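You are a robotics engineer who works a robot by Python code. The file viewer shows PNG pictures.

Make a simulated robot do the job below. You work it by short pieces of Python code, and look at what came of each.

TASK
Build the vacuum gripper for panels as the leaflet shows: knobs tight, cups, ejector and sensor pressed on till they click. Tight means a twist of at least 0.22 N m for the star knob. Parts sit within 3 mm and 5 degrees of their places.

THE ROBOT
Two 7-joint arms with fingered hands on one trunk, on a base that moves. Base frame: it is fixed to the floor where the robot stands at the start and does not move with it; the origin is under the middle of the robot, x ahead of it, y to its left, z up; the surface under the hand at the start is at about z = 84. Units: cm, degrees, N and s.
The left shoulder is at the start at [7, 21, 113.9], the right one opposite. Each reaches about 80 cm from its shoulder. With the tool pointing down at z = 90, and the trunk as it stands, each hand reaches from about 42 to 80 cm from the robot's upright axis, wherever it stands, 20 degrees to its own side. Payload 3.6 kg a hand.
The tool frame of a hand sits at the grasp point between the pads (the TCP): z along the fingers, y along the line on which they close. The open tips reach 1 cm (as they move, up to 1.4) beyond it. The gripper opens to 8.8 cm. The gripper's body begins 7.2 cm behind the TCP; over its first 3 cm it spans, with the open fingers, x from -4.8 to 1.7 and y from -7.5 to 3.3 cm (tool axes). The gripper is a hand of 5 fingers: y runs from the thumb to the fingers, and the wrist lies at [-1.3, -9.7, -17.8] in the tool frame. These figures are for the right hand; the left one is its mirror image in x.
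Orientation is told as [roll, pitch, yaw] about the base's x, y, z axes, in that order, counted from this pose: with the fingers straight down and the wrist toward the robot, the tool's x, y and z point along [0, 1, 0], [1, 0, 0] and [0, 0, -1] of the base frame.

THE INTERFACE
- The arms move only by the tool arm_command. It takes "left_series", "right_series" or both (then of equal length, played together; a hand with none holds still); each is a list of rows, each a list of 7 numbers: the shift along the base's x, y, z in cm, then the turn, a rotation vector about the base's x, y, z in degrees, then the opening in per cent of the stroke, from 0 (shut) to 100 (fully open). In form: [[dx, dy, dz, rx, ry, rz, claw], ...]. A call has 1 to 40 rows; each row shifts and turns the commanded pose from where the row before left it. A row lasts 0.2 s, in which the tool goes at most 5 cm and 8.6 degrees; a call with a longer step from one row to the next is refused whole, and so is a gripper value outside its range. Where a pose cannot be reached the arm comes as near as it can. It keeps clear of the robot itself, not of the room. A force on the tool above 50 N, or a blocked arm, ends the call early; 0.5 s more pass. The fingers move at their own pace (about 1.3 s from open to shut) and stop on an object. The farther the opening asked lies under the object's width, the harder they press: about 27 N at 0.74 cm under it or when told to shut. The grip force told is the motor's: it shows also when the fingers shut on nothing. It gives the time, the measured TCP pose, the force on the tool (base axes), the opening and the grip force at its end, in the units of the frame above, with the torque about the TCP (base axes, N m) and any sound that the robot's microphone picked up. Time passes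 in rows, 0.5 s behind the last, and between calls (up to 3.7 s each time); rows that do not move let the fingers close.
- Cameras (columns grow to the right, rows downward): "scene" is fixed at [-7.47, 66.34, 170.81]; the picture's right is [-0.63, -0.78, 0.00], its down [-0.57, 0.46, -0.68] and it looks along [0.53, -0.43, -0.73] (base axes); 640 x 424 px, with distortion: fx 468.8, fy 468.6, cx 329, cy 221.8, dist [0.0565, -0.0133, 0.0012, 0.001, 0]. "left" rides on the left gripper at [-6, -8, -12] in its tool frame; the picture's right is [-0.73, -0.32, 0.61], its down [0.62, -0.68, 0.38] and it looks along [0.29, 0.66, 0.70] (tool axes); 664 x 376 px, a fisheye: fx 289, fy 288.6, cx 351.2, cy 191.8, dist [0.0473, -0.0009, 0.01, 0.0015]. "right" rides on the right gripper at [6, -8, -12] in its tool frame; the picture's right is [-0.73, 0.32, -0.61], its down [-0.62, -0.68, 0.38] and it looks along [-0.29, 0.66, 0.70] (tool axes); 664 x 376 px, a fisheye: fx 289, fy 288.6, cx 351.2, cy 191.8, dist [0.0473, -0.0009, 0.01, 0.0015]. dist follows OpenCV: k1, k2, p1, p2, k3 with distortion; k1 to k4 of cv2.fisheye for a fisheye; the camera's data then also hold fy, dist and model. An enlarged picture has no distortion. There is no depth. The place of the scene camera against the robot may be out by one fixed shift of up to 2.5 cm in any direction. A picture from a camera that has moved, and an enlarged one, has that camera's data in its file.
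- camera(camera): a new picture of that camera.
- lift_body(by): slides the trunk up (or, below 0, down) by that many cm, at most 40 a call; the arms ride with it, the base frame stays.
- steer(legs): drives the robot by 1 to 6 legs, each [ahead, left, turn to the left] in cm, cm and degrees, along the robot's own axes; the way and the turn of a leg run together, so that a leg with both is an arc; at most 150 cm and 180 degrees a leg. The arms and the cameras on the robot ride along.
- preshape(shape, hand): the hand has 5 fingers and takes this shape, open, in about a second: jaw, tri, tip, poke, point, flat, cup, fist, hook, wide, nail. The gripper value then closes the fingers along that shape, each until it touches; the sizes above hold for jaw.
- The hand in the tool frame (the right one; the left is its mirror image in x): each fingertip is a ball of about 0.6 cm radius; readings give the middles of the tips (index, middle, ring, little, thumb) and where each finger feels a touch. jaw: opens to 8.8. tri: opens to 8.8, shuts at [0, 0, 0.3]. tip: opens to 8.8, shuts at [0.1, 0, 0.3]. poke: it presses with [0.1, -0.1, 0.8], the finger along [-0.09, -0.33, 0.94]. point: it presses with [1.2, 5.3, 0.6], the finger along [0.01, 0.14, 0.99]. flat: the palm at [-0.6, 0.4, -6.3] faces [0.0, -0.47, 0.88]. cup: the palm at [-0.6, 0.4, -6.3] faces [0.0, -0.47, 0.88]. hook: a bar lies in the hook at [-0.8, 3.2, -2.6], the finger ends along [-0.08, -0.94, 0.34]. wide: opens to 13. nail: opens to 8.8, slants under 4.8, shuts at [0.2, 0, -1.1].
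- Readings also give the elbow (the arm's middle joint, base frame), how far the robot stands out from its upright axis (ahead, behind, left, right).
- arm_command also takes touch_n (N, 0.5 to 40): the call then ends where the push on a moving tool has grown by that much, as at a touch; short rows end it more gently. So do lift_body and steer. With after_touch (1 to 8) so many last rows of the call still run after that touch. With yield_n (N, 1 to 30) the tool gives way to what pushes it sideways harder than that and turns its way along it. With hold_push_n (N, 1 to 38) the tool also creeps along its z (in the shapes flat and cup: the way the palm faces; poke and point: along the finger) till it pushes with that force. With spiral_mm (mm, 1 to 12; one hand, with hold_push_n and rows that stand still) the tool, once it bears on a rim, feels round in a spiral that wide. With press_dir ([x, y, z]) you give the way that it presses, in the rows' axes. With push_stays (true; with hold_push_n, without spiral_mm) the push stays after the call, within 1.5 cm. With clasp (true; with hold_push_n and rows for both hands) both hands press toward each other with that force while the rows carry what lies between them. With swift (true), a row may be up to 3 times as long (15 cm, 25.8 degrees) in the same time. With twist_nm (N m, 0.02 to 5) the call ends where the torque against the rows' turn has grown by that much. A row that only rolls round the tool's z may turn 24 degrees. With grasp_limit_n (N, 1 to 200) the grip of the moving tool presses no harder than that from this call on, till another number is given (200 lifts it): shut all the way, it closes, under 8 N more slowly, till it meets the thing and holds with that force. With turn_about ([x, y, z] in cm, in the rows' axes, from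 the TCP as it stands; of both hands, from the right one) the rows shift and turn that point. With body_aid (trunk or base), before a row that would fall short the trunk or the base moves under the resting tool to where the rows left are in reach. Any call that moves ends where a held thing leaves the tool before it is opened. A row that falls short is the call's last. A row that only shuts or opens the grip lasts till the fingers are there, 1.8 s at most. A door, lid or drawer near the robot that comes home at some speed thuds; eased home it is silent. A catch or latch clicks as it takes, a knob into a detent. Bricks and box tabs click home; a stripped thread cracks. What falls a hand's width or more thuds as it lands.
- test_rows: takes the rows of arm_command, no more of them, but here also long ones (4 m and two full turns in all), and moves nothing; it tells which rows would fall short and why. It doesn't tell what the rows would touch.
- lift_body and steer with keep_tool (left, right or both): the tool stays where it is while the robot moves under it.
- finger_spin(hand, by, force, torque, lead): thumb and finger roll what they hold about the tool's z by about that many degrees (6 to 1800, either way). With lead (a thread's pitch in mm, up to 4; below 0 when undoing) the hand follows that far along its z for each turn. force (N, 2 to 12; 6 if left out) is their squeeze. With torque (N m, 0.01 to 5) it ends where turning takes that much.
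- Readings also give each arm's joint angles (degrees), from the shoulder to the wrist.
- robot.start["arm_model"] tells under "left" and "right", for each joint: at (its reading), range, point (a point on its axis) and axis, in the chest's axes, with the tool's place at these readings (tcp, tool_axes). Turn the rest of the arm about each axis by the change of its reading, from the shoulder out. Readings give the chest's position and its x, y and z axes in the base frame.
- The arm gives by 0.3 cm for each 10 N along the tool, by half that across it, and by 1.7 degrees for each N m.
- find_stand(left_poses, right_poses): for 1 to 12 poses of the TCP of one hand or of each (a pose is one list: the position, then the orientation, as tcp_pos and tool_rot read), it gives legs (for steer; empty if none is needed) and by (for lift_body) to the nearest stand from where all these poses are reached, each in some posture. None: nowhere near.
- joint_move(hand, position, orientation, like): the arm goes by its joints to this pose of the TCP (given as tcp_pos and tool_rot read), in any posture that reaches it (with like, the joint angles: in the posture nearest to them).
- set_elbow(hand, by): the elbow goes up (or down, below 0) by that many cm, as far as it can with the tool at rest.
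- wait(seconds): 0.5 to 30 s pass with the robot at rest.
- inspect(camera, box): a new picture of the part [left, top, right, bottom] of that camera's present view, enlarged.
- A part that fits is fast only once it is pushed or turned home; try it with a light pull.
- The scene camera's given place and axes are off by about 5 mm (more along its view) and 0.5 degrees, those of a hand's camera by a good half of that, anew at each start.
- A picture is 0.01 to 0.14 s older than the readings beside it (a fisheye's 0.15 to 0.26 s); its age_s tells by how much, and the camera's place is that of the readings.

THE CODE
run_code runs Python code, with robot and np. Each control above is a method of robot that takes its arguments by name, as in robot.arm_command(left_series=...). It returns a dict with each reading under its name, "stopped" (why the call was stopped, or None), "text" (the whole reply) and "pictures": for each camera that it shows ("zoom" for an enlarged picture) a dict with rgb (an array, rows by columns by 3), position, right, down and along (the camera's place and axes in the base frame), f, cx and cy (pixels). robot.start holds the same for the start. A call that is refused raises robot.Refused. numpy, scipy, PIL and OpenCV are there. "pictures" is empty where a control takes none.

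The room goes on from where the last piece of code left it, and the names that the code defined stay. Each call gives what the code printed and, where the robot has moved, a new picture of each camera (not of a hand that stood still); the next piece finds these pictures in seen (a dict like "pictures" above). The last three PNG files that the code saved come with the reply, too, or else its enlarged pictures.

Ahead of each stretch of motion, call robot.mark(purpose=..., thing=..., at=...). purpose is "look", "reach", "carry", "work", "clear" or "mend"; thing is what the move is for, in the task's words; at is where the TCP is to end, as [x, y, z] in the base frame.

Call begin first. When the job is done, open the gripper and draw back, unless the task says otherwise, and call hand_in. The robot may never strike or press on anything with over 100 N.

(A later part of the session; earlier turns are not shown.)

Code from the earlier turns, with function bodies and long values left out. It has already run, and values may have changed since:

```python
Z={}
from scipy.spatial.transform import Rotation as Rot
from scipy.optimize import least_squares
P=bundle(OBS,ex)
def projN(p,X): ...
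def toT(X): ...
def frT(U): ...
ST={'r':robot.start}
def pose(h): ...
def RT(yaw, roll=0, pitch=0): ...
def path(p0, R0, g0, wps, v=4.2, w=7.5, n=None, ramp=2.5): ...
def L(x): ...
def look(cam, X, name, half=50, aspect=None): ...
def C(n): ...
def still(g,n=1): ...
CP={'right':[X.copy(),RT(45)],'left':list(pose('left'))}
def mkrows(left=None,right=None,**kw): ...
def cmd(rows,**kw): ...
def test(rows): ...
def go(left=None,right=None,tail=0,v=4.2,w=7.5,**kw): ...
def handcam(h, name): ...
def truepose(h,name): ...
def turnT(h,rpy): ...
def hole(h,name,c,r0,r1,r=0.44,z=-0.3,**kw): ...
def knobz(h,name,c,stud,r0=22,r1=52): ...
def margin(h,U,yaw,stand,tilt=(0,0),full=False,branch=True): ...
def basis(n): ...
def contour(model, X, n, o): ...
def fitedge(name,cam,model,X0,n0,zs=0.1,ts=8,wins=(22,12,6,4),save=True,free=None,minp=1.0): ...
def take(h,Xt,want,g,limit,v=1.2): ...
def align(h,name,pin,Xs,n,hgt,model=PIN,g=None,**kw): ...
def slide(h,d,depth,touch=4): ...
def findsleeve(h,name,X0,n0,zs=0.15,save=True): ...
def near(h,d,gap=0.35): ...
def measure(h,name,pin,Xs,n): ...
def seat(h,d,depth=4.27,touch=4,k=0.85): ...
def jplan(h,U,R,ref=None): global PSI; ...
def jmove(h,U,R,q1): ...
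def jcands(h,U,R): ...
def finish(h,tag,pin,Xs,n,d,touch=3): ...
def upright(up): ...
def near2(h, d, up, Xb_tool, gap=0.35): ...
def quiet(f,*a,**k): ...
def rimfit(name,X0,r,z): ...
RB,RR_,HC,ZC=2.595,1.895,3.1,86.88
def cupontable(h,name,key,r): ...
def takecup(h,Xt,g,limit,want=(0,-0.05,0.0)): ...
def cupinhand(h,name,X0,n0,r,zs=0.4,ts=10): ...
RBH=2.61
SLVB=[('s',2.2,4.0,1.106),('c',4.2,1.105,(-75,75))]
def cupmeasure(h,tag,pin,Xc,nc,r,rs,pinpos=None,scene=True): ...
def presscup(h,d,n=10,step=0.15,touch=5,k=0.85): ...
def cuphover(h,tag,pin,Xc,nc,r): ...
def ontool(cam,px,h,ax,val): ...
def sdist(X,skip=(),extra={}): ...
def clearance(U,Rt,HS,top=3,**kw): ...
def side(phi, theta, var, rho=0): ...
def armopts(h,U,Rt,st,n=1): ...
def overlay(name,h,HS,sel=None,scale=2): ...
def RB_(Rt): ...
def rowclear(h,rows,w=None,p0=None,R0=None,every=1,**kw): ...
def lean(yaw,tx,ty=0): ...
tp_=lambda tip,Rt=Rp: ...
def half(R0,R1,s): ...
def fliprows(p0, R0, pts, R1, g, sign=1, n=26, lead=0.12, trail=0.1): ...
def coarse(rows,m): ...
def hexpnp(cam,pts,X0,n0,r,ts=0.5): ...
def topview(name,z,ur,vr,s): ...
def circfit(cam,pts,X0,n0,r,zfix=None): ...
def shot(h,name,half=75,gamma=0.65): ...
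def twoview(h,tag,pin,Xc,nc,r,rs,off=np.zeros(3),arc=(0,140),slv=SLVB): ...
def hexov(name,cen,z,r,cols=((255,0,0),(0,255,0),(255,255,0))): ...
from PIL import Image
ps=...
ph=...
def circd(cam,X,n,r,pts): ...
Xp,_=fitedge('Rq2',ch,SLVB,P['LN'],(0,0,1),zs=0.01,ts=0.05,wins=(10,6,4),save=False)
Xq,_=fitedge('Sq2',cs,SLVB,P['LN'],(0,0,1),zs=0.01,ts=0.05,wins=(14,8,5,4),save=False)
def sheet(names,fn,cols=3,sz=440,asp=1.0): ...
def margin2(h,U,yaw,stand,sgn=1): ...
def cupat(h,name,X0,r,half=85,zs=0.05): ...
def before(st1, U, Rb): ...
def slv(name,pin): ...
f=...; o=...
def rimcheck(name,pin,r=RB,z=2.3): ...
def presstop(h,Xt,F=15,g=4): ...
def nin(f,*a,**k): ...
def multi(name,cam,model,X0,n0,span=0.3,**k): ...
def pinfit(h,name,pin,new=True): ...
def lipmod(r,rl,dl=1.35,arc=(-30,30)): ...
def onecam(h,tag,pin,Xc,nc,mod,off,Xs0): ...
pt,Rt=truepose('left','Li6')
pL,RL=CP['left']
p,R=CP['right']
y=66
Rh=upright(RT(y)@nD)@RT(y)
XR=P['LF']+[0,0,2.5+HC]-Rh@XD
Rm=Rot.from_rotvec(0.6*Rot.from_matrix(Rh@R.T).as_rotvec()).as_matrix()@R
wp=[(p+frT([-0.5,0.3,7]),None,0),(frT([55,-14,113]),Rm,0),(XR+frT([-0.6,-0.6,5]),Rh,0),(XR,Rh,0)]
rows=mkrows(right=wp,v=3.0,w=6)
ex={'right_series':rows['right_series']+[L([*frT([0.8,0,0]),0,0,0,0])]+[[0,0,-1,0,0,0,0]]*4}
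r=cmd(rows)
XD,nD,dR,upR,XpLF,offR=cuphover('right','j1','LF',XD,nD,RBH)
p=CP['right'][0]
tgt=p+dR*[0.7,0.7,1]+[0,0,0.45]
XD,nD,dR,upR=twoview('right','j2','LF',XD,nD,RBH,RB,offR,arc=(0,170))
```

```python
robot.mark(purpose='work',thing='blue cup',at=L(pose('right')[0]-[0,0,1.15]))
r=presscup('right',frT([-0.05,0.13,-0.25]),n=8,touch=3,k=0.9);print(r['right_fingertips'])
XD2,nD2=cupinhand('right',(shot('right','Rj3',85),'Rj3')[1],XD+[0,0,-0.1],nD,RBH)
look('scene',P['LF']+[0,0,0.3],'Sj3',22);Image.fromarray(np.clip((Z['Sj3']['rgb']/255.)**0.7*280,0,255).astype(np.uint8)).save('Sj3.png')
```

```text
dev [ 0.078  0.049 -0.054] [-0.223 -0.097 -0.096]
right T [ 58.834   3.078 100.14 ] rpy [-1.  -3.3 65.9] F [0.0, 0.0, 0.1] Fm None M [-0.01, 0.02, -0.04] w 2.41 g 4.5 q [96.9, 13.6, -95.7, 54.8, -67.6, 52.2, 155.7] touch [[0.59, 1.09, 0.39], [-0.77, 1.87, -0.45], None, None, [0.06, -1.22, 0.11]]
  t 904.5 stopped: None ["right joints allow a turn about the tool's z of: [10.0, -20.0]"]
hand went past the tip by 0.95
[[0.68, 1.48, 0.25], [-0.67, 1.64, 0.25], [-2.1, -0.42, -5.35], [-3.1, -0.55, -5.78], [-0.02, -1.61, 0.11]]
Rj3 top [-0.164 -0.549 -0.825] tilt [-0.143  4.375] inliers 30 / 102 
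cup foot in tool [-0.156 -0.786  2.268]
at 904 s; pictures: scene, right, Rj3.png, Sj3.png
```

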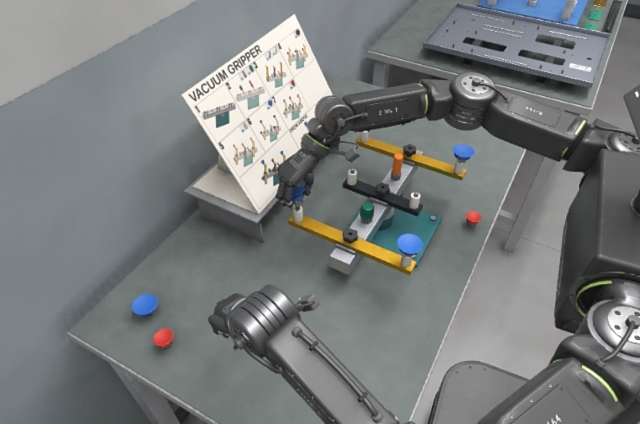

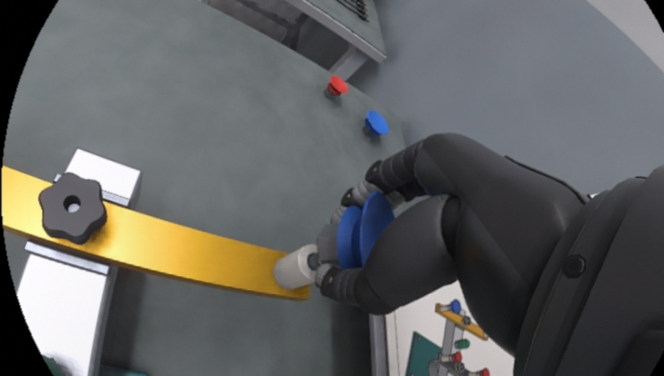

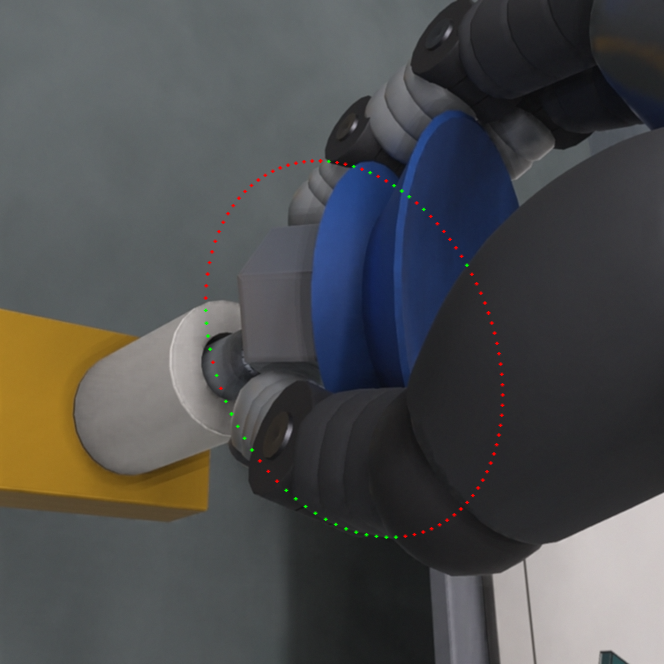

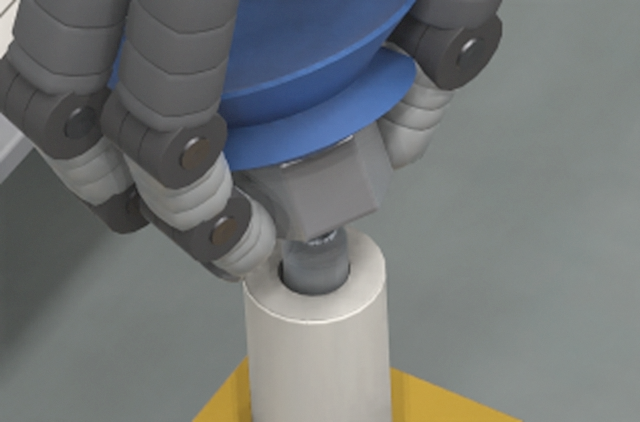

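```python
look('right',pose('right')[0]+[0,0,0.5],'Rj4',80);handcam('right','Rj4')
look('scene',P['LF']+[0,0,1.8],'Sj4',26)
for n in('Rj4','Sj4'):
    im=Image.fromarray(np.clip((Z[n]['rgb']/255.)**0.7*280,0,255).astype(np.uint8));im.resize((im.width*2,im.height*2),Image.LANCZOS).save(n+'.png')
look('left',P['LF']+[0,0,1.8],'Lj4',30);Image.fromarray(np.clip((Z['Lj4']['rgb']/255.)**0.7*280,0,255).astype(np.uint8)).save('Lj4.png')
```

```text
at 904 s; pictures: Rj4.png, Sj4.png, Lj4.png
```

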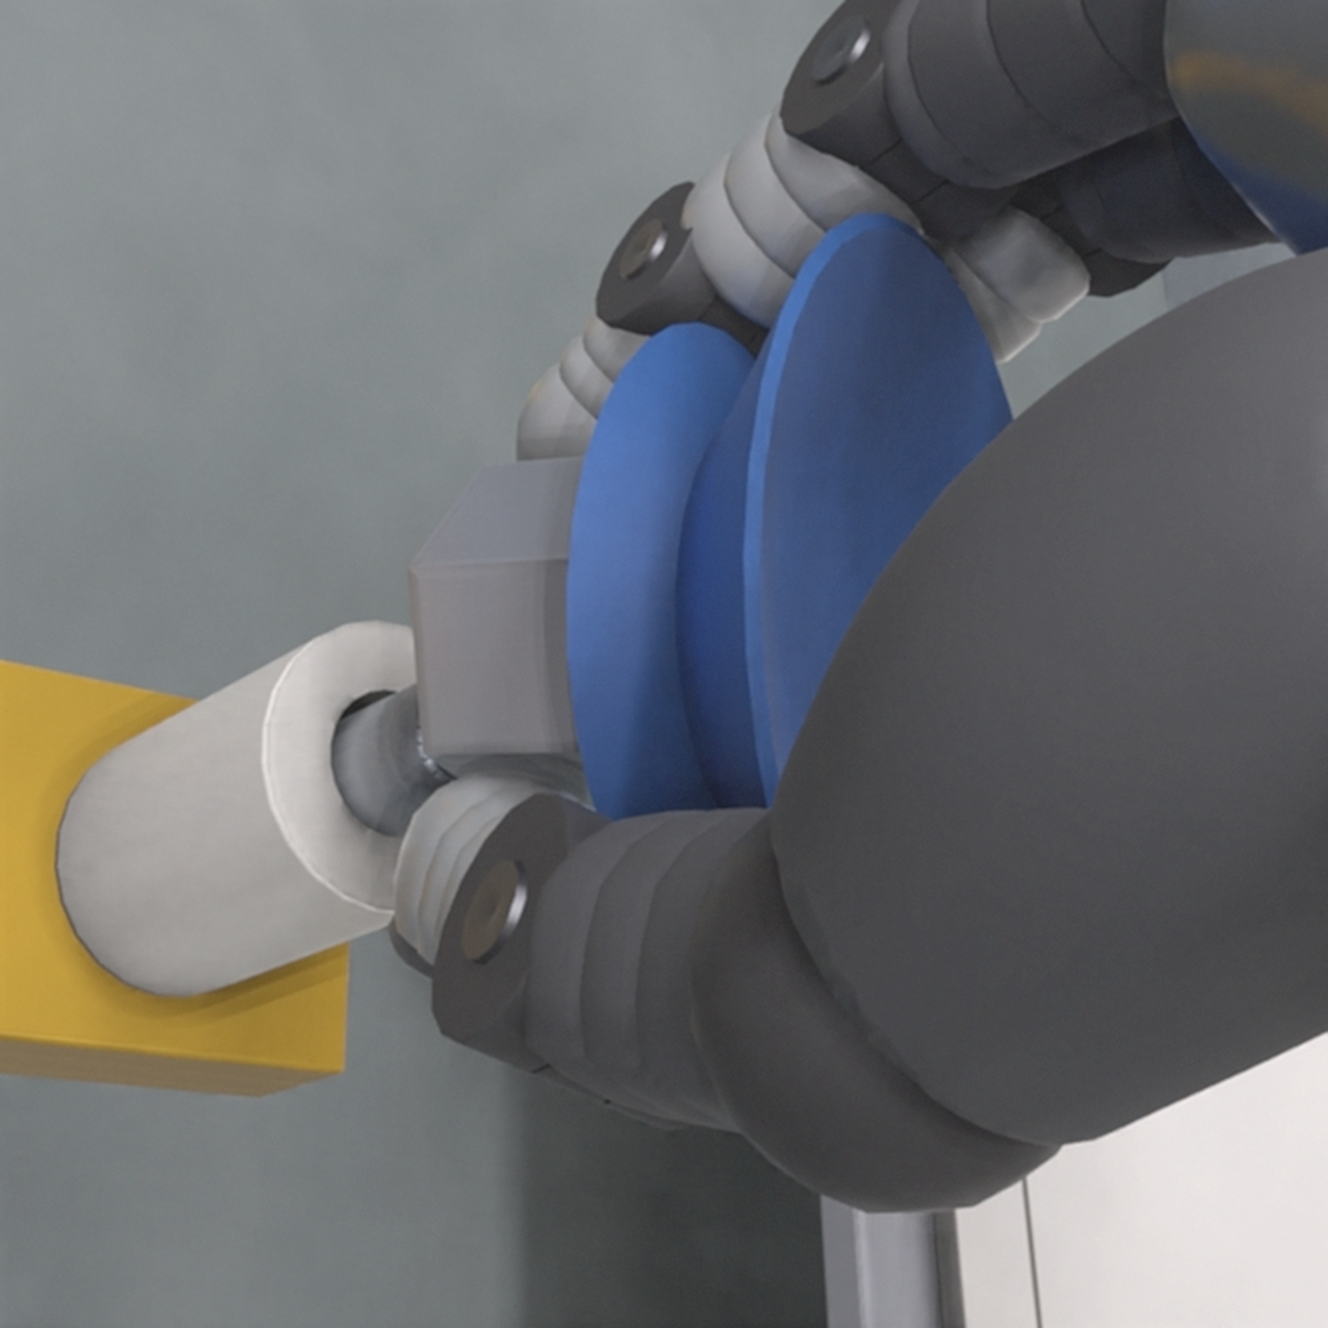

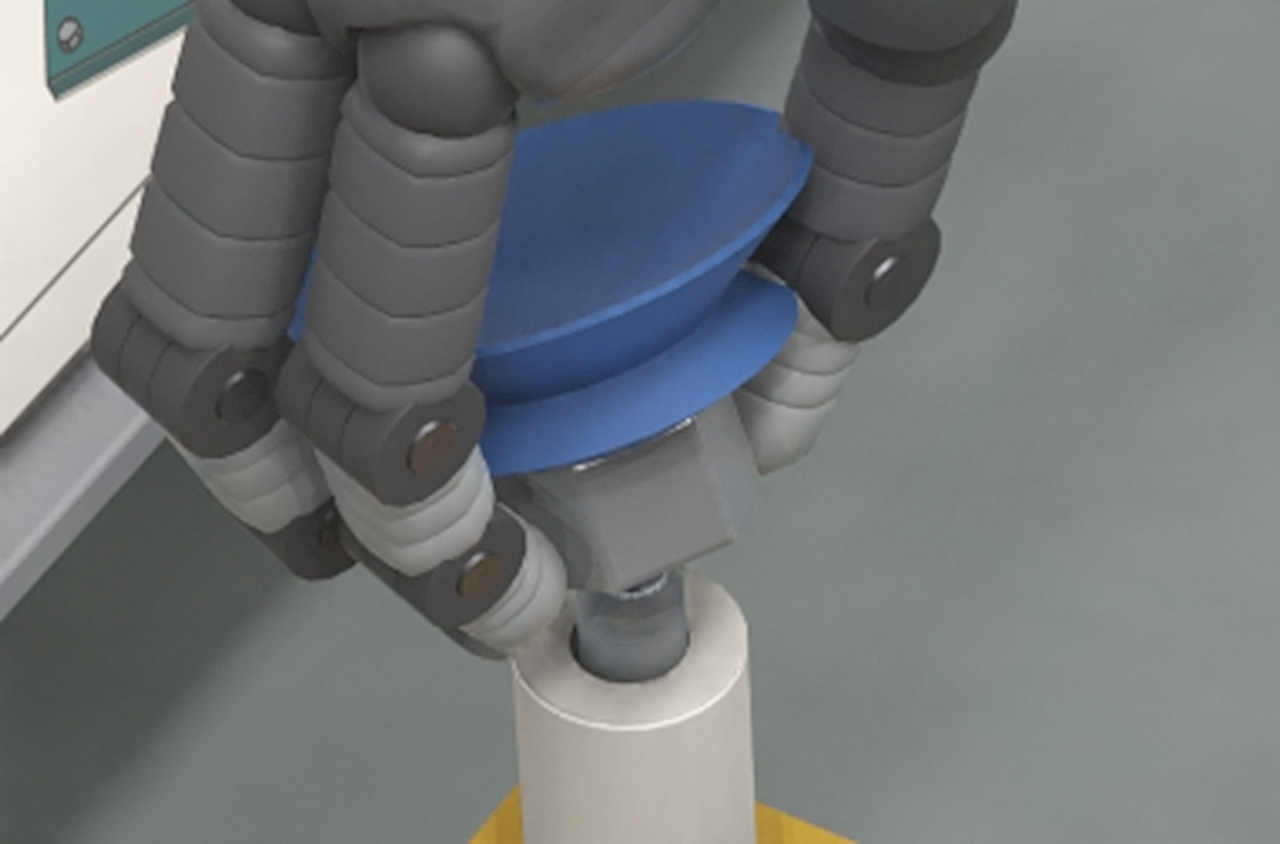

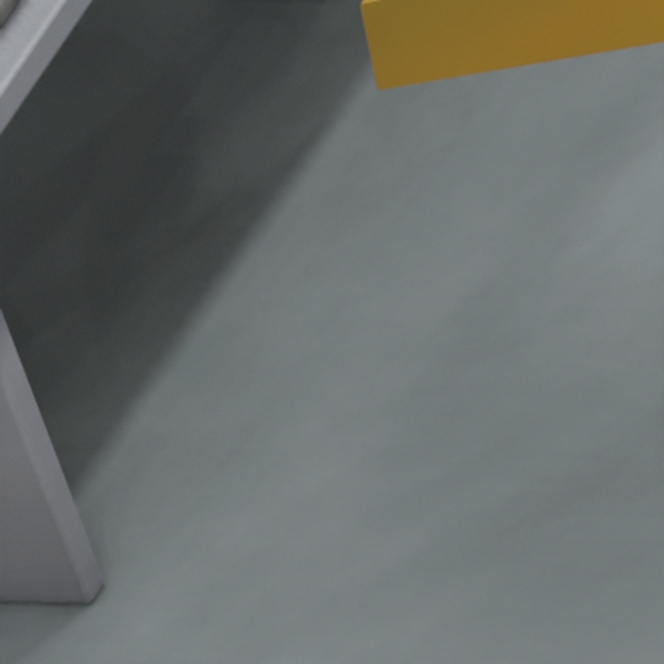

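```python
cs=C('Sj4');ch=C('Rj4')
Xq,_=multi('Sj4',cs,[('s',1.3,2.8,1.106),('c',0.88,1.1,(-80,80))],P['LF'],(0,0,1),span=0.2,zs=0.01,ts=0.05,wins=(14,8,5,4),save=False)
Xp,_=multi('Rj4',ch,SLVB+[('c',0.88,1.1,(-80,80))],XpLF,(0,0,1),span=0.2,zs=0.01,ts=0.05,wins=(10,6,4),save=False)
ps=np.array([(530,124),(600,108),(690,100),(760,108),(811,155),(790,205),(740,255),(660,300),(570,335),(490,356)])/2-0.25
ph=np.array([(868,213),(825,237),(780,310),(752,420),(743,540),(750,680),(768,800),(930,248),(975,315),(1010,410)])/2-0.25
ls=np.array([(797,300),(780,350),(720,400),(640,440),(560,467),(500,476)])/2-0.25
lh=np.array([(690,323),(640,350),(595,430),(570,540),(570,680),(595,805)])/2-0.25
def f(x):
    n=np.array([x[3],x[4],1.]);n/=np.linalg.norm(n)
    return np.r_[circd(cs,Xq+x[:3],n,RB,ps),circd(ch,Xp+x[:3],n,RBH,ph),circd(cs,Xq+x[:3]-1.35*n,n,2.02,ls),circd(ch,Xp+x[:3]-1.35*n,n,2.03,lh)]
for s in ([1,0.5,3.5,0.5,0.1],[0.8,0,3.2,0.4,0.0],[1.2,0.5,3.4,0.5,0.3]):
    o=least_squares(f,s,diff_step=1e-3,x_scale=[1,1,1,.3,.3]);n=np.array([o.x[3],o.x[4],1.]);n/=np.linalg.norm(n)
    print('rim rel pin top',toT(o.x[:3]),'n',toT(n),'tilt',np.degrees(np.arccos(n[2])).round(1),'foot',toT(o.x[:3]-HC*n),np.round(o.fun,1))
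pt,Rt=truepose('right','Rj4');XD=Rt.T@(Xp+o.x[:3]-pt);nD=Rt.T@n;print('in tool',XD,nD,'foot',XD-HC*nD)
r=ST['r'];print(r['right_fingertips'],r['right_touch'])
```

```text
Traceback (most recent call last):
  File "code267", line 2, in <module>
    Xq,_=multi('Sj4',cs,[('s',1.3,2.8,1.106),('c',0.88,1.1,(-80,80))],P['LF'],(0,0,1),span=0.2,zs=0.01,ts=0.05,wins=(14,8,5,4),save=False)
         ~~~~~^^^^^^^^^^^^^^^^^^^^^^^^^^^^^^^^^^^^^^^^^^^^^^^^^^^^^^^^^^^^^^^^^^^^^^^^^^^^^^^^^^^^^^^^^^^^^^^^^^^^^^^^^^^^^^^^^^^^^^^^^^^^
  File "code255", line 9, in multi
    c,o=nin(fitedge,name,cam,model,np.array(X0)+[dx,dy,0],n0,save=False,**k)
        ~~~^^^^^^^^^^^^^^^^^^^^^^^^^^^^^^^^^^^^^^^^^^^^^^^^^^^^^^^^^^^^^^^^^
TypeError: nin() got multiple values for keyword argument 'save'
at 904 s; pictures: none, as the robot has not moved
```

```python
Xq,_=multi('Sj4',cs,[('s',1.3,2.8,1.106),('c',0.88,1.1,(-80,80))],P['LF'],(0,0,1),span=0.2,zs=0.01,ts=0.05,wins=(14,8,5,4))
Xp,_=multi('Rj4',ch,SLVB+[('c',0.88,1.1,(-80,80))],XpLF,(0,0,1),span=0.2,zs=0.01,ts=0.05,wins=(10,6,4))
ps=np.array([(530,124),(600,108),(690,100),(760,108),(811,155),(790,205),(740,255),(660,300),(570,335),(490,356)])/2-0.25
ph=np.array([(868,213),(825,237),(780,310),(752,420),(743,540),(750,680),(768,800),(930,248),(975,315),(1010,410)])/2-0.25
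ls=np.array([(797,300),(780,350),(720,400),(640,440),(560,467),(500,476)])/2-0.25
lh=np.array([(690,323),(640,350),(595,430),(570,540),(570,680),(595,805)])/2-0.25
def f(x):
    n=np.array([x[3],x[4],1.]);n/=np.linalg.norm(n)
    return np.r_[circd(cs,Xq+x[:3],n,RB,ps),circd(ch,Xp+x[:3],n,RBH,ph),circd(cs,Xq+x[:3]-1.35*n,n,2.02,ls),circd(ch,Xp+x[:3]-1.35*n,n,2.03,lh)]
for s in ([1,0.5,3.5,0.5,0.1],[0.8,0,3.2,0.4,0.0],[1.2,0.5,3.4,0.5,0.3]):
    o=least_squares(f,s,diff_step=1e-3,x_scale=[1,1,1,.3,.3]);n=np.array([o.x[3],o.x[4],1.]);n/=np.linalg.norm(n)
    print('rim rel pin top',toT(o.x[:3]),'n',toT(n),'tilt',np.degrees(np.arccos(n[2])).round(1),'foot',toT(o.x[:3]-HC*n),np.round(o.fun,1))
pt,Rt=truepose('right','Rj4');XD=Rt.T@(Xp+o.x[:3]-pt);nD=Rt.T@n;print('in tool',XD,nD,'foot',XD-HC*nD)
r=ST['r'];print(r['right_fingertips'],r['right_touch'])
```

```text
Sj4 top [53.392 24.672 98.383] tilt [-0.004 -0.002] inliers 52 / 54 
Rj4 top [53.299 24.614 98.361] tilt [-0.077 -0.093] inliers 66 / 75 
rim rel pin top [ 0.862 -0.175  3.825] n [ 0.407 -0.149  0.901] tilt 25.7 foot [-0.401  0.286  1.032] [2.1 1.3 0.1 0.9 0.8 0.3 1.3 0.3 0.8 1.6 0.7 2.5 1.2 0.7 1.2 2.3 2.5 0.1 1.6 2.1 0.5 2.  2.2 2.1 2.7 1.8 0.3 0.6 1.4 2.6 2.5 1.8]
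rim rel pin top [ 0.859 -0.177  3.827] n [ 0.407 -0.149  0.901] tilt 25.7 foot [-0.404  0.285  1.034] [2.1 1.3 0.2 1.  0.9 0.4 1.3 0.4 0.8 1.6 0.7 2.5 1.2 0.7 1.2 2.3 2.5 0.1 1.7 2.1 0.4 2.  2.2 2.1 2.7 1.8 0.3 0.5 1.3 2.6 2.4 1.7]
rim rel pin top [ 0.863 -0.175  3.824] n [ 0.407 -0.149  0.901] tilt 25.7 foot [-0.399  0.286  1.03 ] [2.1 1.3 0.1 0.8 0.7 0.3 1.4 0.3 0.8 1.7 0.7 2.5 1.2 0.7 1.1 2.3 2.4 0.1 1.7 2.1 0.6 2.1 2.2 2.1 2.7 1.7 0.4 0.6 1.4 2.6 2.5 1.8]
in tool [-0.838  0.115 -2.028] [-0.446  0.083 -0.891] foot [ 0.545 -0.141  0.734]
[[0.68, 1.48, 0.25], [-0.67, 1.64, 0.25], [-2.1, -0.42, -5.35], [-3.1, -0.55, -5.78], [-0.02, -1.61, 0.11]] [[0.59, 1.09, 0.39], [-0.77, 1.87, -0.45], None, None, [0.06, -1.22, 0.11]]
at 904 s; pictures: Sj4.png, Rj4.png
```

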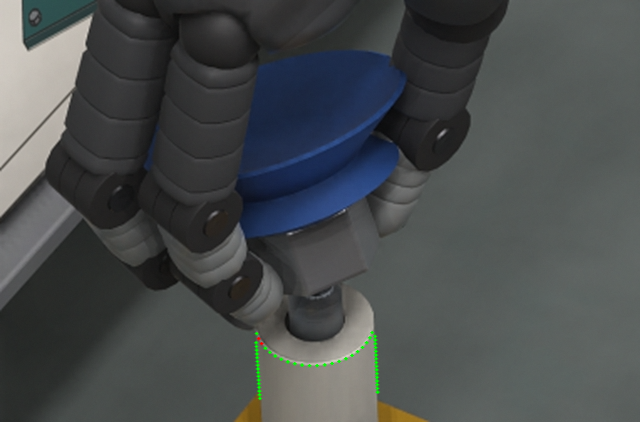

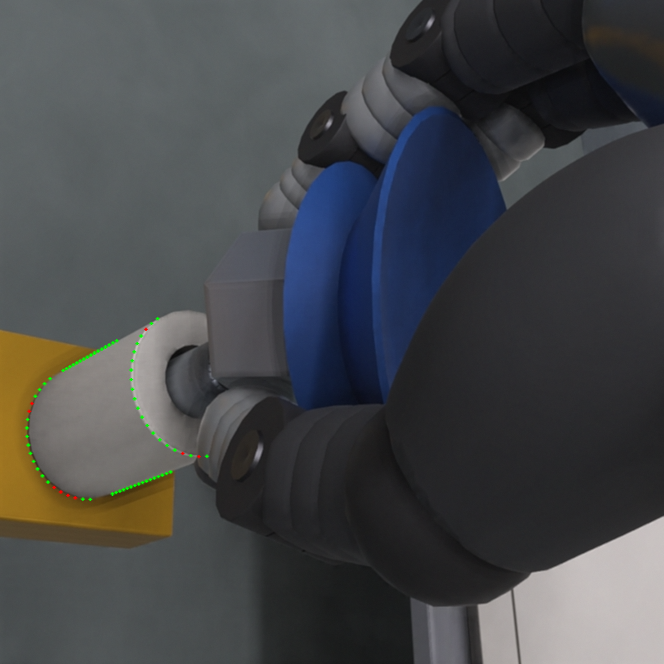

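```python
p,R=CP['right'];footT=XD-HC*nD;d=-(o.x[:3]-HC*n)
Q=upright(n);pb=R@footT
def aboutfoot(p,R,pb,Q,shift,N,g,h='right'):
    rv=Rot.from_matrix(Q).as_rotvec();k=np.arange(N)+0.5;sp=np.minimum(1,np.minimum(k,N-k)/2);t=np.r_[0,np.cumsum(sp)];t/=t[-1];rows=[]
    pos=[p+pb+shift*a-Rot.from_rotvec(rv*a).apply(pb) for a in t]
    for i in range(N): rows.append([float(x) for x in np.r_[pos[i+1]-pos[i],np.degrees(rv)*(t[i+1]-t[i]),g]])
    return {h+'_series':rows}
rows=aboutfoot(p,R,pb,Q,d+[0,0,0.7],9,0)
ex={'right_series':rows['right_series']+[L([*frT([0.5,0,0]),0,0,0,0])]+[[0,0,-1,0,0,0,0]]*2};assert test(ex)
print(rowclear('right',rows,w=2.4,every=4))
rows['right_series']+=still(0,1)
robot.mark(purpose='mend',thing='blue cup',at=L(p+d+[0,0,0.7]))
r=cmd(rows);print(r['right_fingertips'],toT(r['right_elbow']))
look('right',pose('right')[0]+[0,0,0.3],'Rj5',80);handcam('right','Rj5')
look('scene',P['LF']+[0,0,1.5],'Sj5',28)
for n_ in('Rj5','Sj5'):
    im=Image.fromarray(np.clip((Z[n_]['rgb']/255.)**0.7*280,0,255).astype(np.uint8));im.resize((im.width*2,im.height*2),Image.LANCZOS).save(n_+'.png')
```

```text
test: 12 ['every row is in reach']
0 [ 58.8   3.  100.2] [(0.81, 'LF', 'thumb'), (2.39, 'shelf', 'little')]
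4 [ 58.8   2.9 100.1] [(0.74, 'LF', 'thumb'), (4.02, 'shelf', 'little')]
8 [ 58.8   2.9 100. ] [(0.68, 'LF', 'thumb'), (4.88, 'barL', 'thumb')]
0.68
dev [ 0.135 -0.071 -0.009] [-0.044  0.043 -0.059]
right T [ 58.954   2.814 100.   ] rpy [-26.6  -4.8  67.8] F [0.1, 0.3, -0.1] Fm None M [0.0, -0.01, -0.03] w 1.8 g 7.0 q [124.9, 2.2, -146.4, 78.1, -61.1, 9.8, 174.1] touch [[0.64, 0.93, 0.24], [-0.79, 1.63, -0.51], None, None, [0.05, -1.19, 0.09]]
  t 906.8 stopped: None ["right joints allow a turn about the tool's z of: [0.0, -60.0]"]
[[0.66, 1.38, 0.23], [-0.69, 1.33, 0.17], [-2.1, -0.42, -5.35], [-3.05, -0.45, -5.93], [-0.02, -1.61, 0.11]] [ 28.578 -22.05  129.38 ]
at 907 s; pictures: scene, right, Rj5.png, Sj5.png
```

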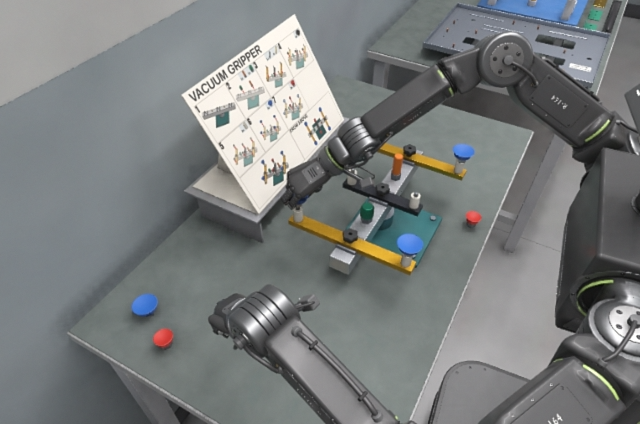

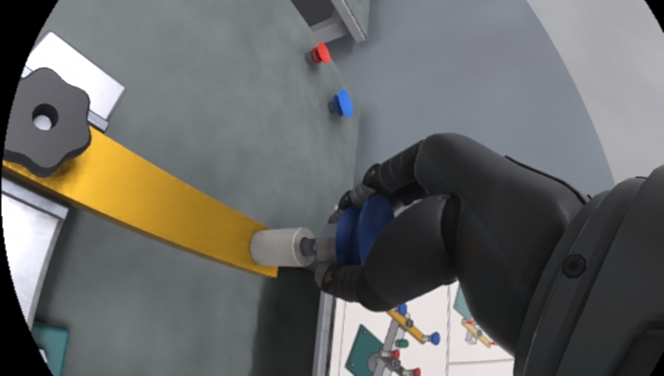

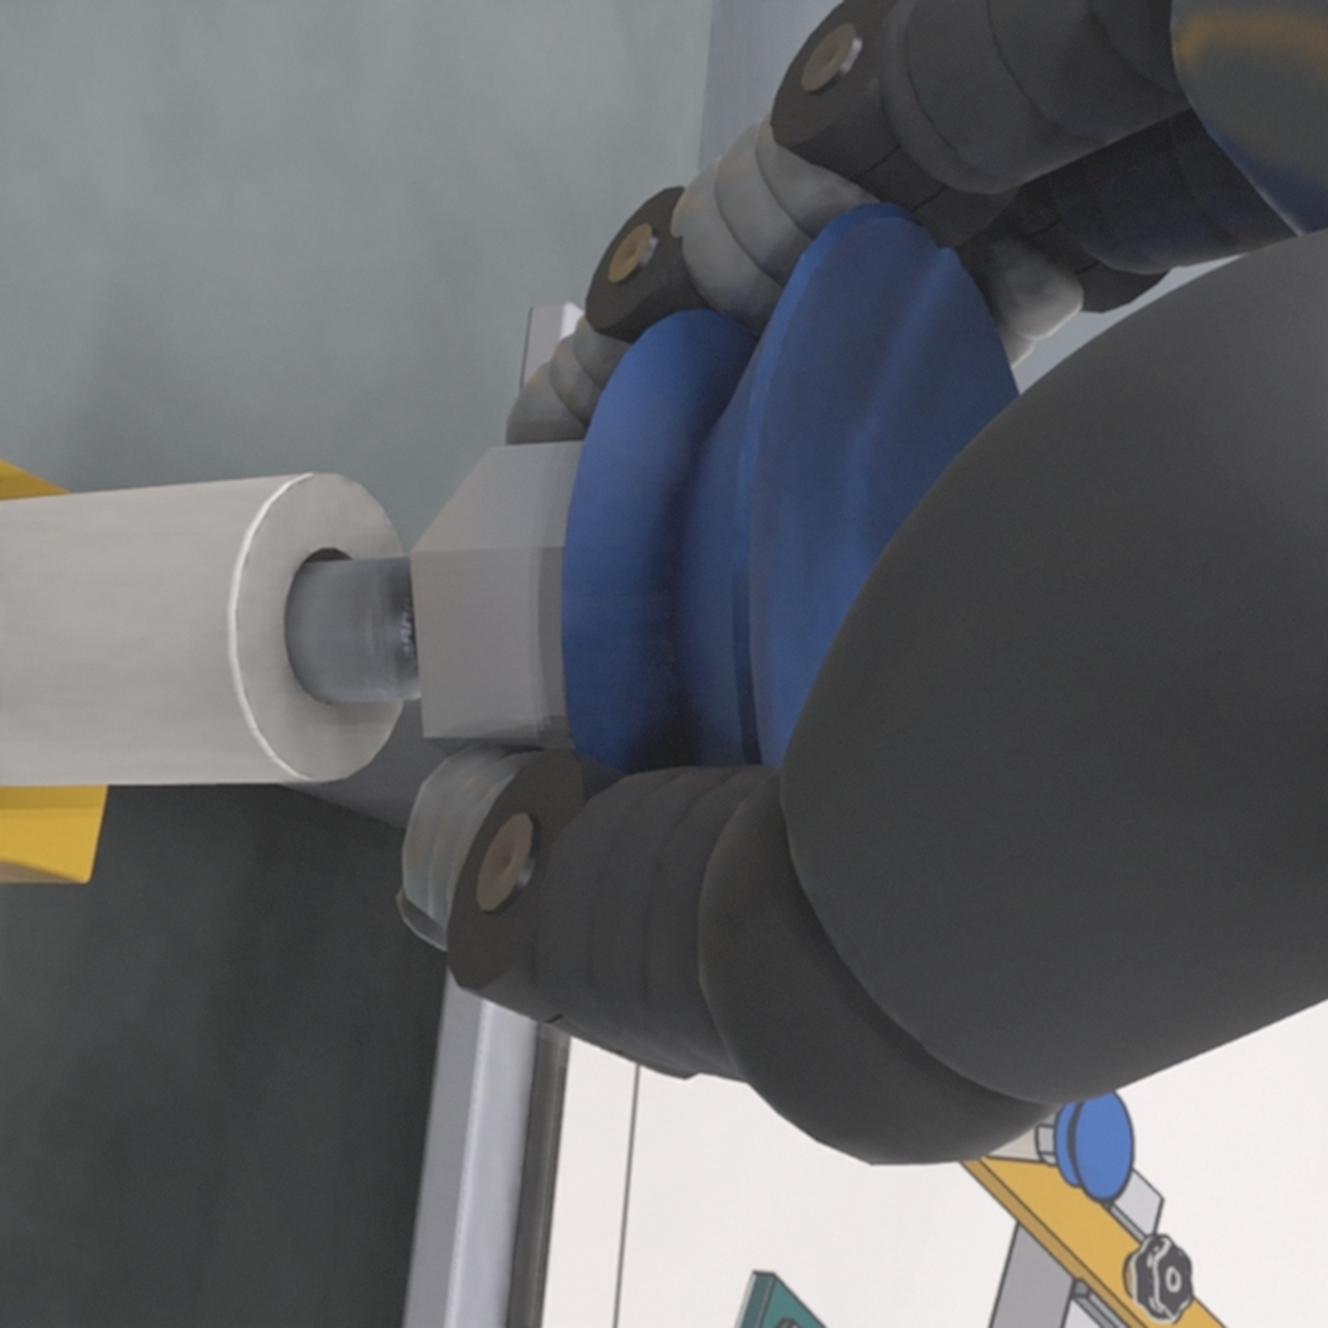

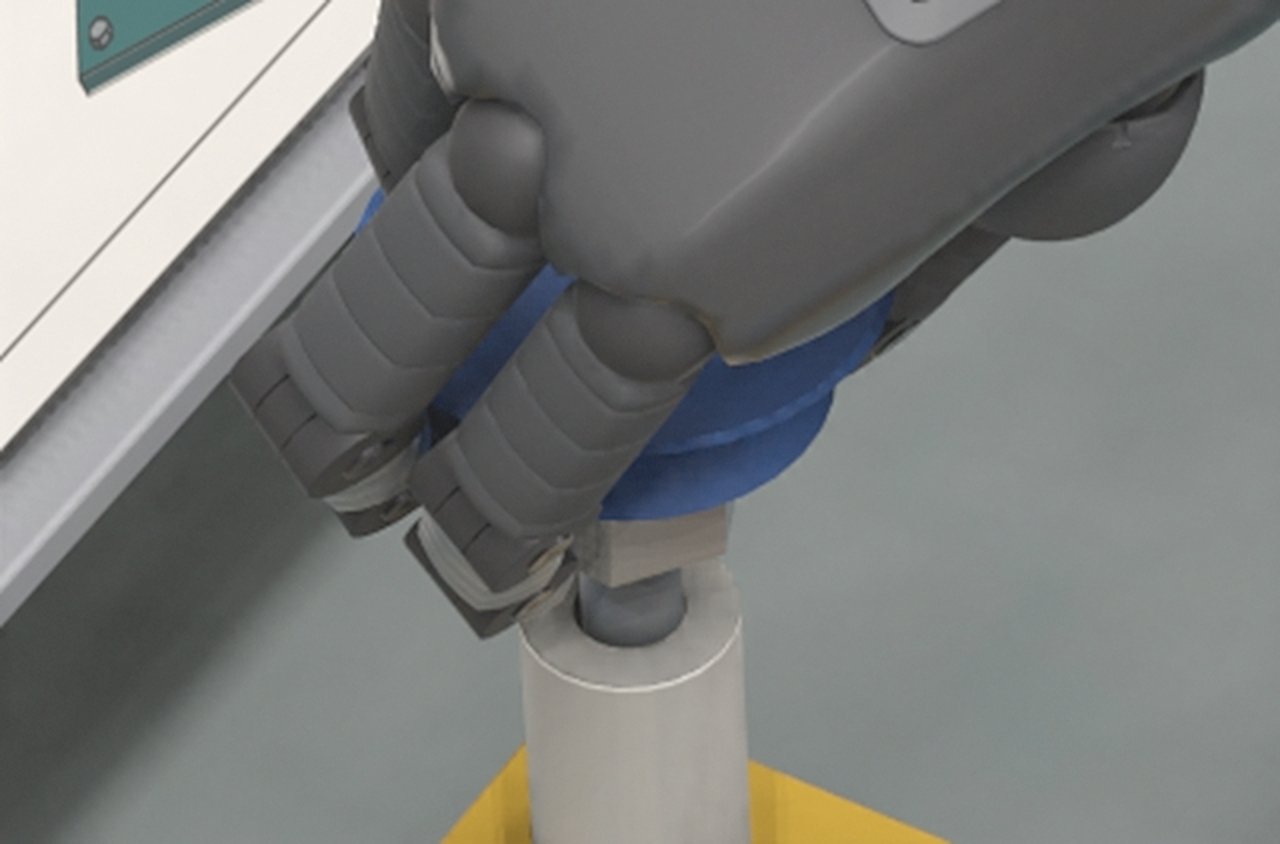

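```python
cs=C('Sj5');ch=C('Rj5')
Xq,_=multi('Sj5',cs,[('s',1.3,2.8,1.106),('c',0.88,1.1,(-80,80))],P['LF'],(0,0,1),span=0.2,zs=0.01,ts=0.05,wins=(14,8,5,4))
Xp,_=multi('Rj5',ch,[('s',1.1,3.0,1.106),('c',0.88,1.1,(-130,130))],XpLF,(0,0,1),span=0.2,zs=0.2,ts=0.05,wins=(14,10,6,4))
def twofit(ps,ph,ls,lh,hs,hh,x0,r=2.6,rl=2.02,dl=1.35):
    A=lambda a:np.array(a,float).reshape(-1,2)/2-0.25
    ps,ph,ls,lh,hs,hh=map(A,(ps,ph,ls,lh,hs,hh))
    def hexd(cam,X,n,sp,pts):
        a=np.cross(n,[0,1,0]);a/=np.linalg.norm(a);b=np.cross(n,a);t=np.radians(sp+60*np.arange(6));uv=projN(cam,X+1.18*(np.outer(np.cos(t),a)+np.outer(np.sin(t),b)))
        i=np.linalg.norm(uv[None]-pts[:,None],axis=2).argmin(1);return (uv[i]-pts).ravel()
    def f(x):
        n=np.array([x[3],x[4],1.]);n/=np.linalg.norm(n);F=x[:3]
        return np.r_[circd(cs,Xq+F+HC*n,n,r,ps),circd(ch,Xp+F+HC*n,n,r+.01,ph),circd(cs,Xq+F+(HC-dl)*n,n,rl,ls),circd(ch,Xp+F+(HC-dl)*n,n,rl+.01,lh),hexd(cs,Xq+F,n,x[5],hs),hexd(ch,Xp+F,n,x[5],hh)]
    o=min((least_squares(f,[*x0,0.01,0.01,s],diff_step=1e-3,x_scale=[1,1,1,.3,.3,30]) for s in(5,20,35,50)),key=lambda o:o.cost);n=np.array([o.x[3],o.x[4],1.]);n/=np.linalg.norm(n)
    print('foot rel sleeve axis top',toT(o.x[:3]),'lean',np.degrees(toT(n))[:2],'rms',np.sqrt(np.mean(o.fun**2)).round(2),np.round(o.fun,1));return o.x[:3],n
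Ff,n=twofit([(890,325),(850,375),(780,420),(700,447),(645,455),(362,225),(378,195)],[(880,203),(825,232),(775,320),(748,430),(738,560),(742,700),(750,760),(945,250),(985,310),(1018,390)],
  [(833,395),(805,455),(740,498),(670,517),(605,520)],[(700,309),(640,338),(595,410),(568,520),(563,640),(575,745)],[(612,587),(725,552)],[(493,447),(411,549),(424,738)],[0.05,0.05,0.7])
print('move',toT(offR-Ff),toT(Xq),toT(Xp))
```

```text
Sj5 top [53.459 24.635 98.383] tilt [-0.008 -0.002] inliers 52 / 54 
Rj5 top [53.47  24.65  98.347] tilt [0.001 0.004] inliers 66 / 69 
foot rel sleeve axis top [-0.086 -0.05   0.601] lean [-0.446 -1.492] rms 2.2 [ 2.   1.1  0.6  1.2  1.7  0.9  1.3  1.6  3.6  2.6  2.2  2.7  2.   2.1  2.   0.8  3.2  1.5  2.8  3.4  3.5  3.8  0.9  0.5  2.3  2.6  2.6  2.8  1.2
 -2.2  1.7 -0.9 -3.2  1.1 -0.8 -0.2 -1.5 -3.6]
move [ 0.075 -0.006 -0.606] [58.789  2.918 98.383] [58.806  2.927 98.347]
at 907 s; pictures: Sj5.png, Rj5.png
```

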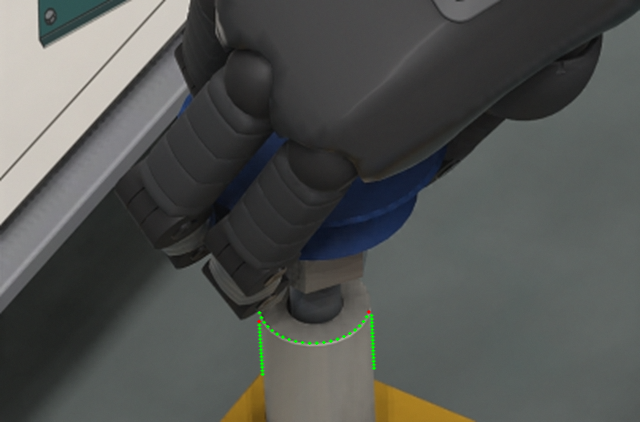

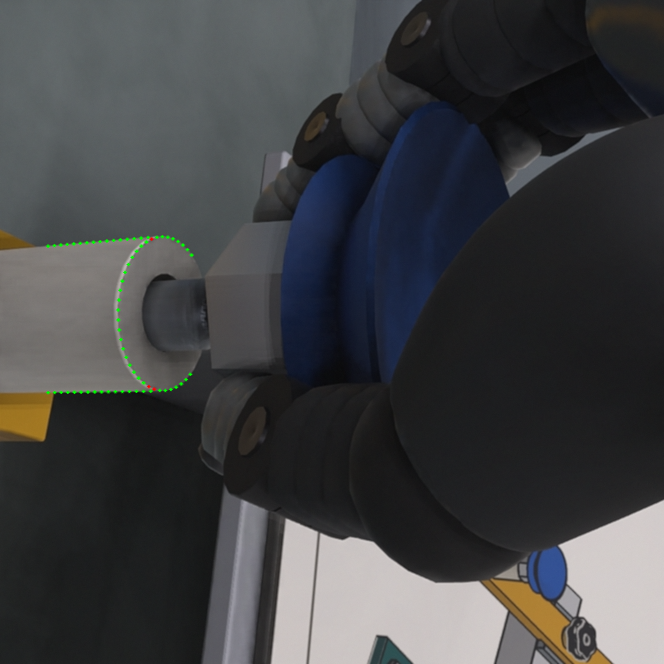

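```python
robot.mark(purpose='work',thing='blue cup',at=L(pose('right')[0]-[0,0,1.2]))
dd=frT([0.05,0,0])
r=cmd({'right_series':[L([dd[0],dd[1],-0.1,0,0,0,0])]+[[0,0,-0.125,0,0,0,0]]*8+still(0,2)},touch_n=3);print(r['right_fingertips'])
look('right',pose('right')[0]+[0,0,0.0],'Rj6',70);handcam('right','Rj6')
look('scene',P['LF']+[0,0,0.5],'Sj6',22)
for n_ in('Rj6','Sj6'):
    im=Image.fromarray(np.clip((Z[n_]['rgb']/255.)**0.7*280,0,255).astype(np.uint8));im.save(n_+'.png')
```

```text
dev [0.083 0.008 0.043] [-0.133  0.032 -0.044]
right T [58.989  2.875 98.95 ] rpy [-26.6  -4.7  67.8] F [-1.0, -0.7, -0.1] Fm [-0.63, -1.77, 0.25] M [-0.04, 0.05, -0.01] w 1.79 g 6.7 q [124.1, 1.0, -147.9, 77.5, -60.1, 8.4, 173.9] touch [[0.61, 1.04, 0.28], [-0.78, 1.73, -0.58], None, None, [0.12, -1.19, 0.14]]
  t 909.2 stopped: None ["right joints allow a turn about the tool's z of: [0.0, -60.0]"]
[[0.66, 1.38, 0.23], [-0.69, 1.33, 0.17], [-2.1, -0.42, -5.35], [-3.05, -0.45, -5.93], [-0.02, -1.61, 0.11]]
at 909 s; pictures: scene, right, Rj6.png, Sj6.png
```

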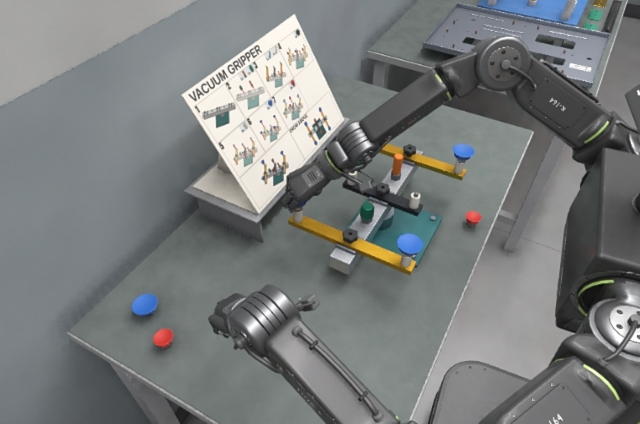

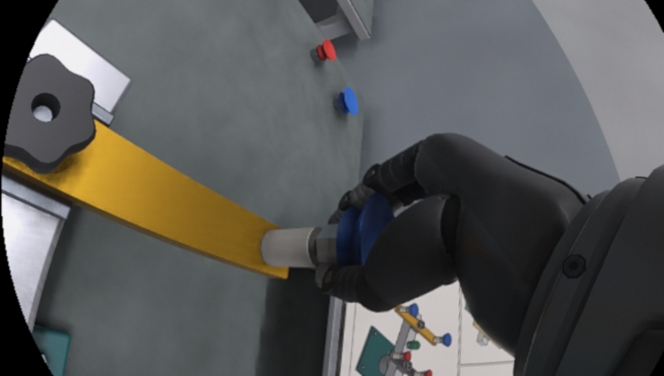

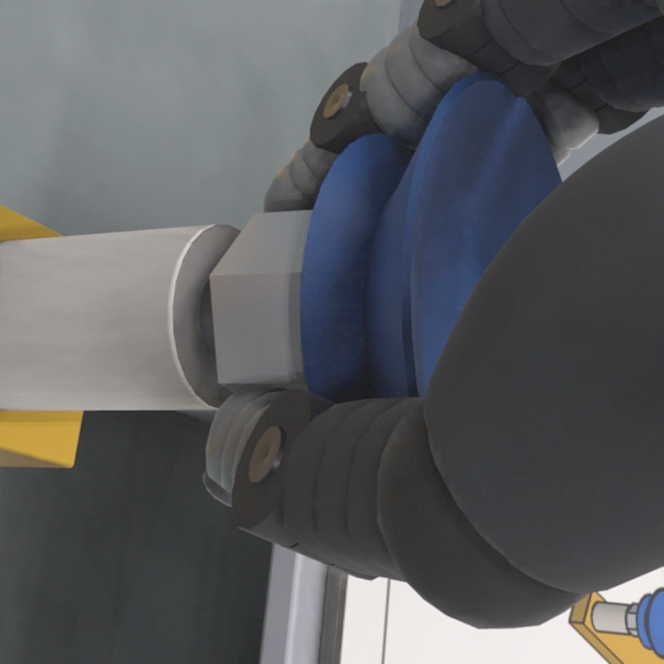

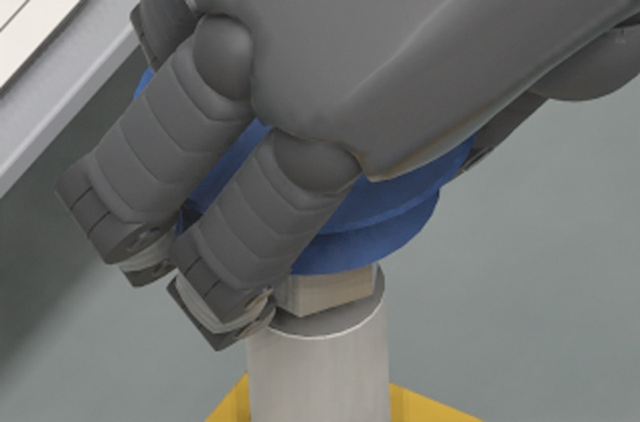

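```python
dd=frT([-0.05,-0.05,0])
r=cmd({'right_series':[L([dd[0],dd[1],0,0,0,0,0])]+[[0,0,-0.06,0,0,0,0]]*8+still(0,2)},touch_n=5);print(r['right_fingertips'])
look('right',pose('right')[0]+[0,0,0.0],'Rj7',70);handcam('right','Rj7')
look('scene',P['LF']+[0,0,0.5],'Sj7',22)
for n_ in('Rj7','Sj7'):
    im=Image.fromarray(np.clip((Z[n_]['rgb']/255.)**0.7*280,0,255).astype(np.uint8));im.save(n_+'.png')
```

```text
dev [0.005 0.105 0.192] [-0.2    0.024  0.467]
right T [58.878  2.92  98.63 ] rpy [-26.6  -4.6  68.3] F [-0.2, -0.4, 1.4] Fm [-0.55, 0.15, 1.63] M [-0.07, -0.05, -0.01] w 1.8 g 6.7 q [123.8, 1.2, -148.0, 77.8, -60.1, 7.9, 173.3] touch [[0.64, 1.01, 0.34], [-0.78, 1.56, -0.43], None, None, [0.08, -1.12, 0.15]]
  t 911.6 stopped: None ["right joints allow a turn about the tool's z of: [0.0, -60.0]"]
[[0.66, 1.38, 0.23], [-0.76, 1.19, 0.25], [-2.1, -0.42, -5.35], [-3.05, -0.45, -5.93], [-0.02, -1.61, 0.11]]
at 912 s; pictures: scene, right, Rj7.png, Sj7.png
```

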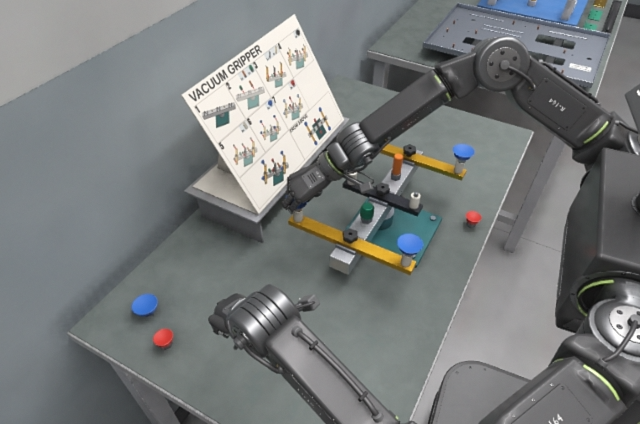

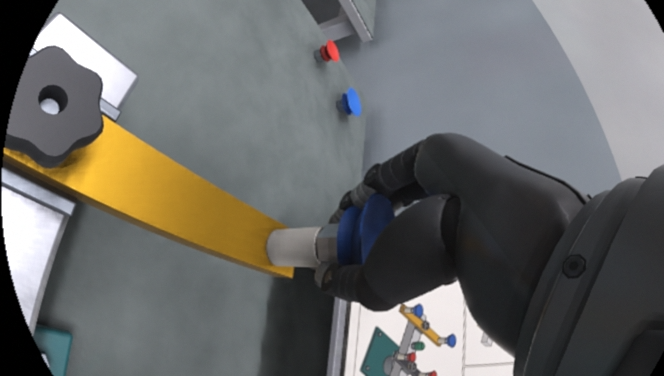

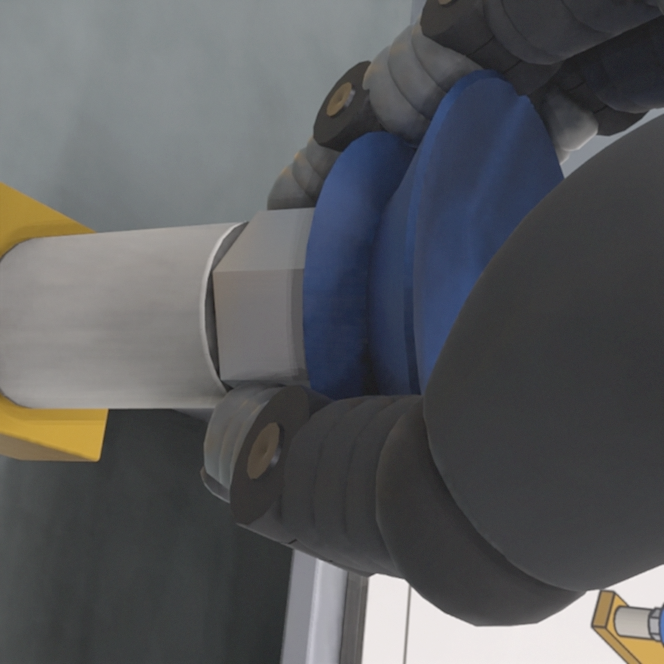

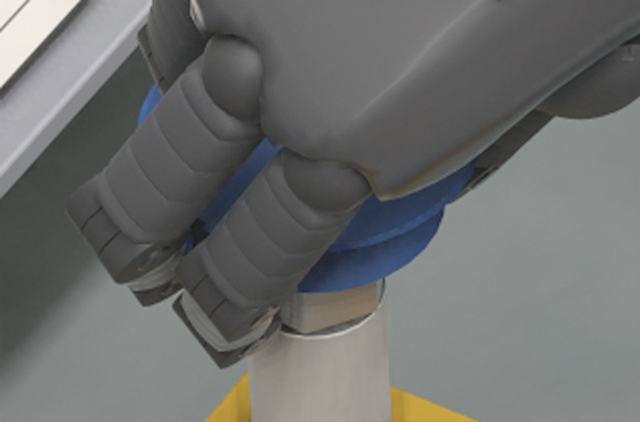

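```python
r=cmd({'right_series':[[0,0,-0.06,0,0,0,0]]*5+still(0,2)},touch_n=6);print(r['right_fingertips'])
look('right',pose('right')[0]+[0,0,0.0],'Rj8',70);handcam('right','Rj8')
for n_ in('Rj8',):
    im=Image.fromarray(np.clip((Z[n_]['rgb']/255.)**0.7*280,0,255).astype(np.uint8));im.save(n_+'.png')
```

```text
dev [0.094 0.01  0.334] [-0.049  0.417  0.283]
right T [58.969  2.851 98.52 ] rpy [-26.2  -4.7  68.2] F [-2.0, 1.8, 2.7] Fm [-1.55, 1.49, 1.58] M [-0.08, -0.04, 0.01] w 1.79 g 6.9 q [123.3, 1.7, -147.4, 77.6, -60.0, 8.3, 172.8] touch [[0.66, 1.08, 0.33], [-0.64, 1.47, -0.28], None, None, [0.08, -1.14, 0.23]]
  t 913.2 stopped: None ["right joints allow a turn about the tool's z of: [0.0, -60.0]", 'heard: snap']
[[0.66, 1.38, 0.23], [-0.76, 1.19, 0.25], [-2.1, -0.42, -5.35], [-3.05, -0.45, -5.93], [-0.02, -1.61, 0.11]]
at 913 s; pictures: scene, Rj8.png
```

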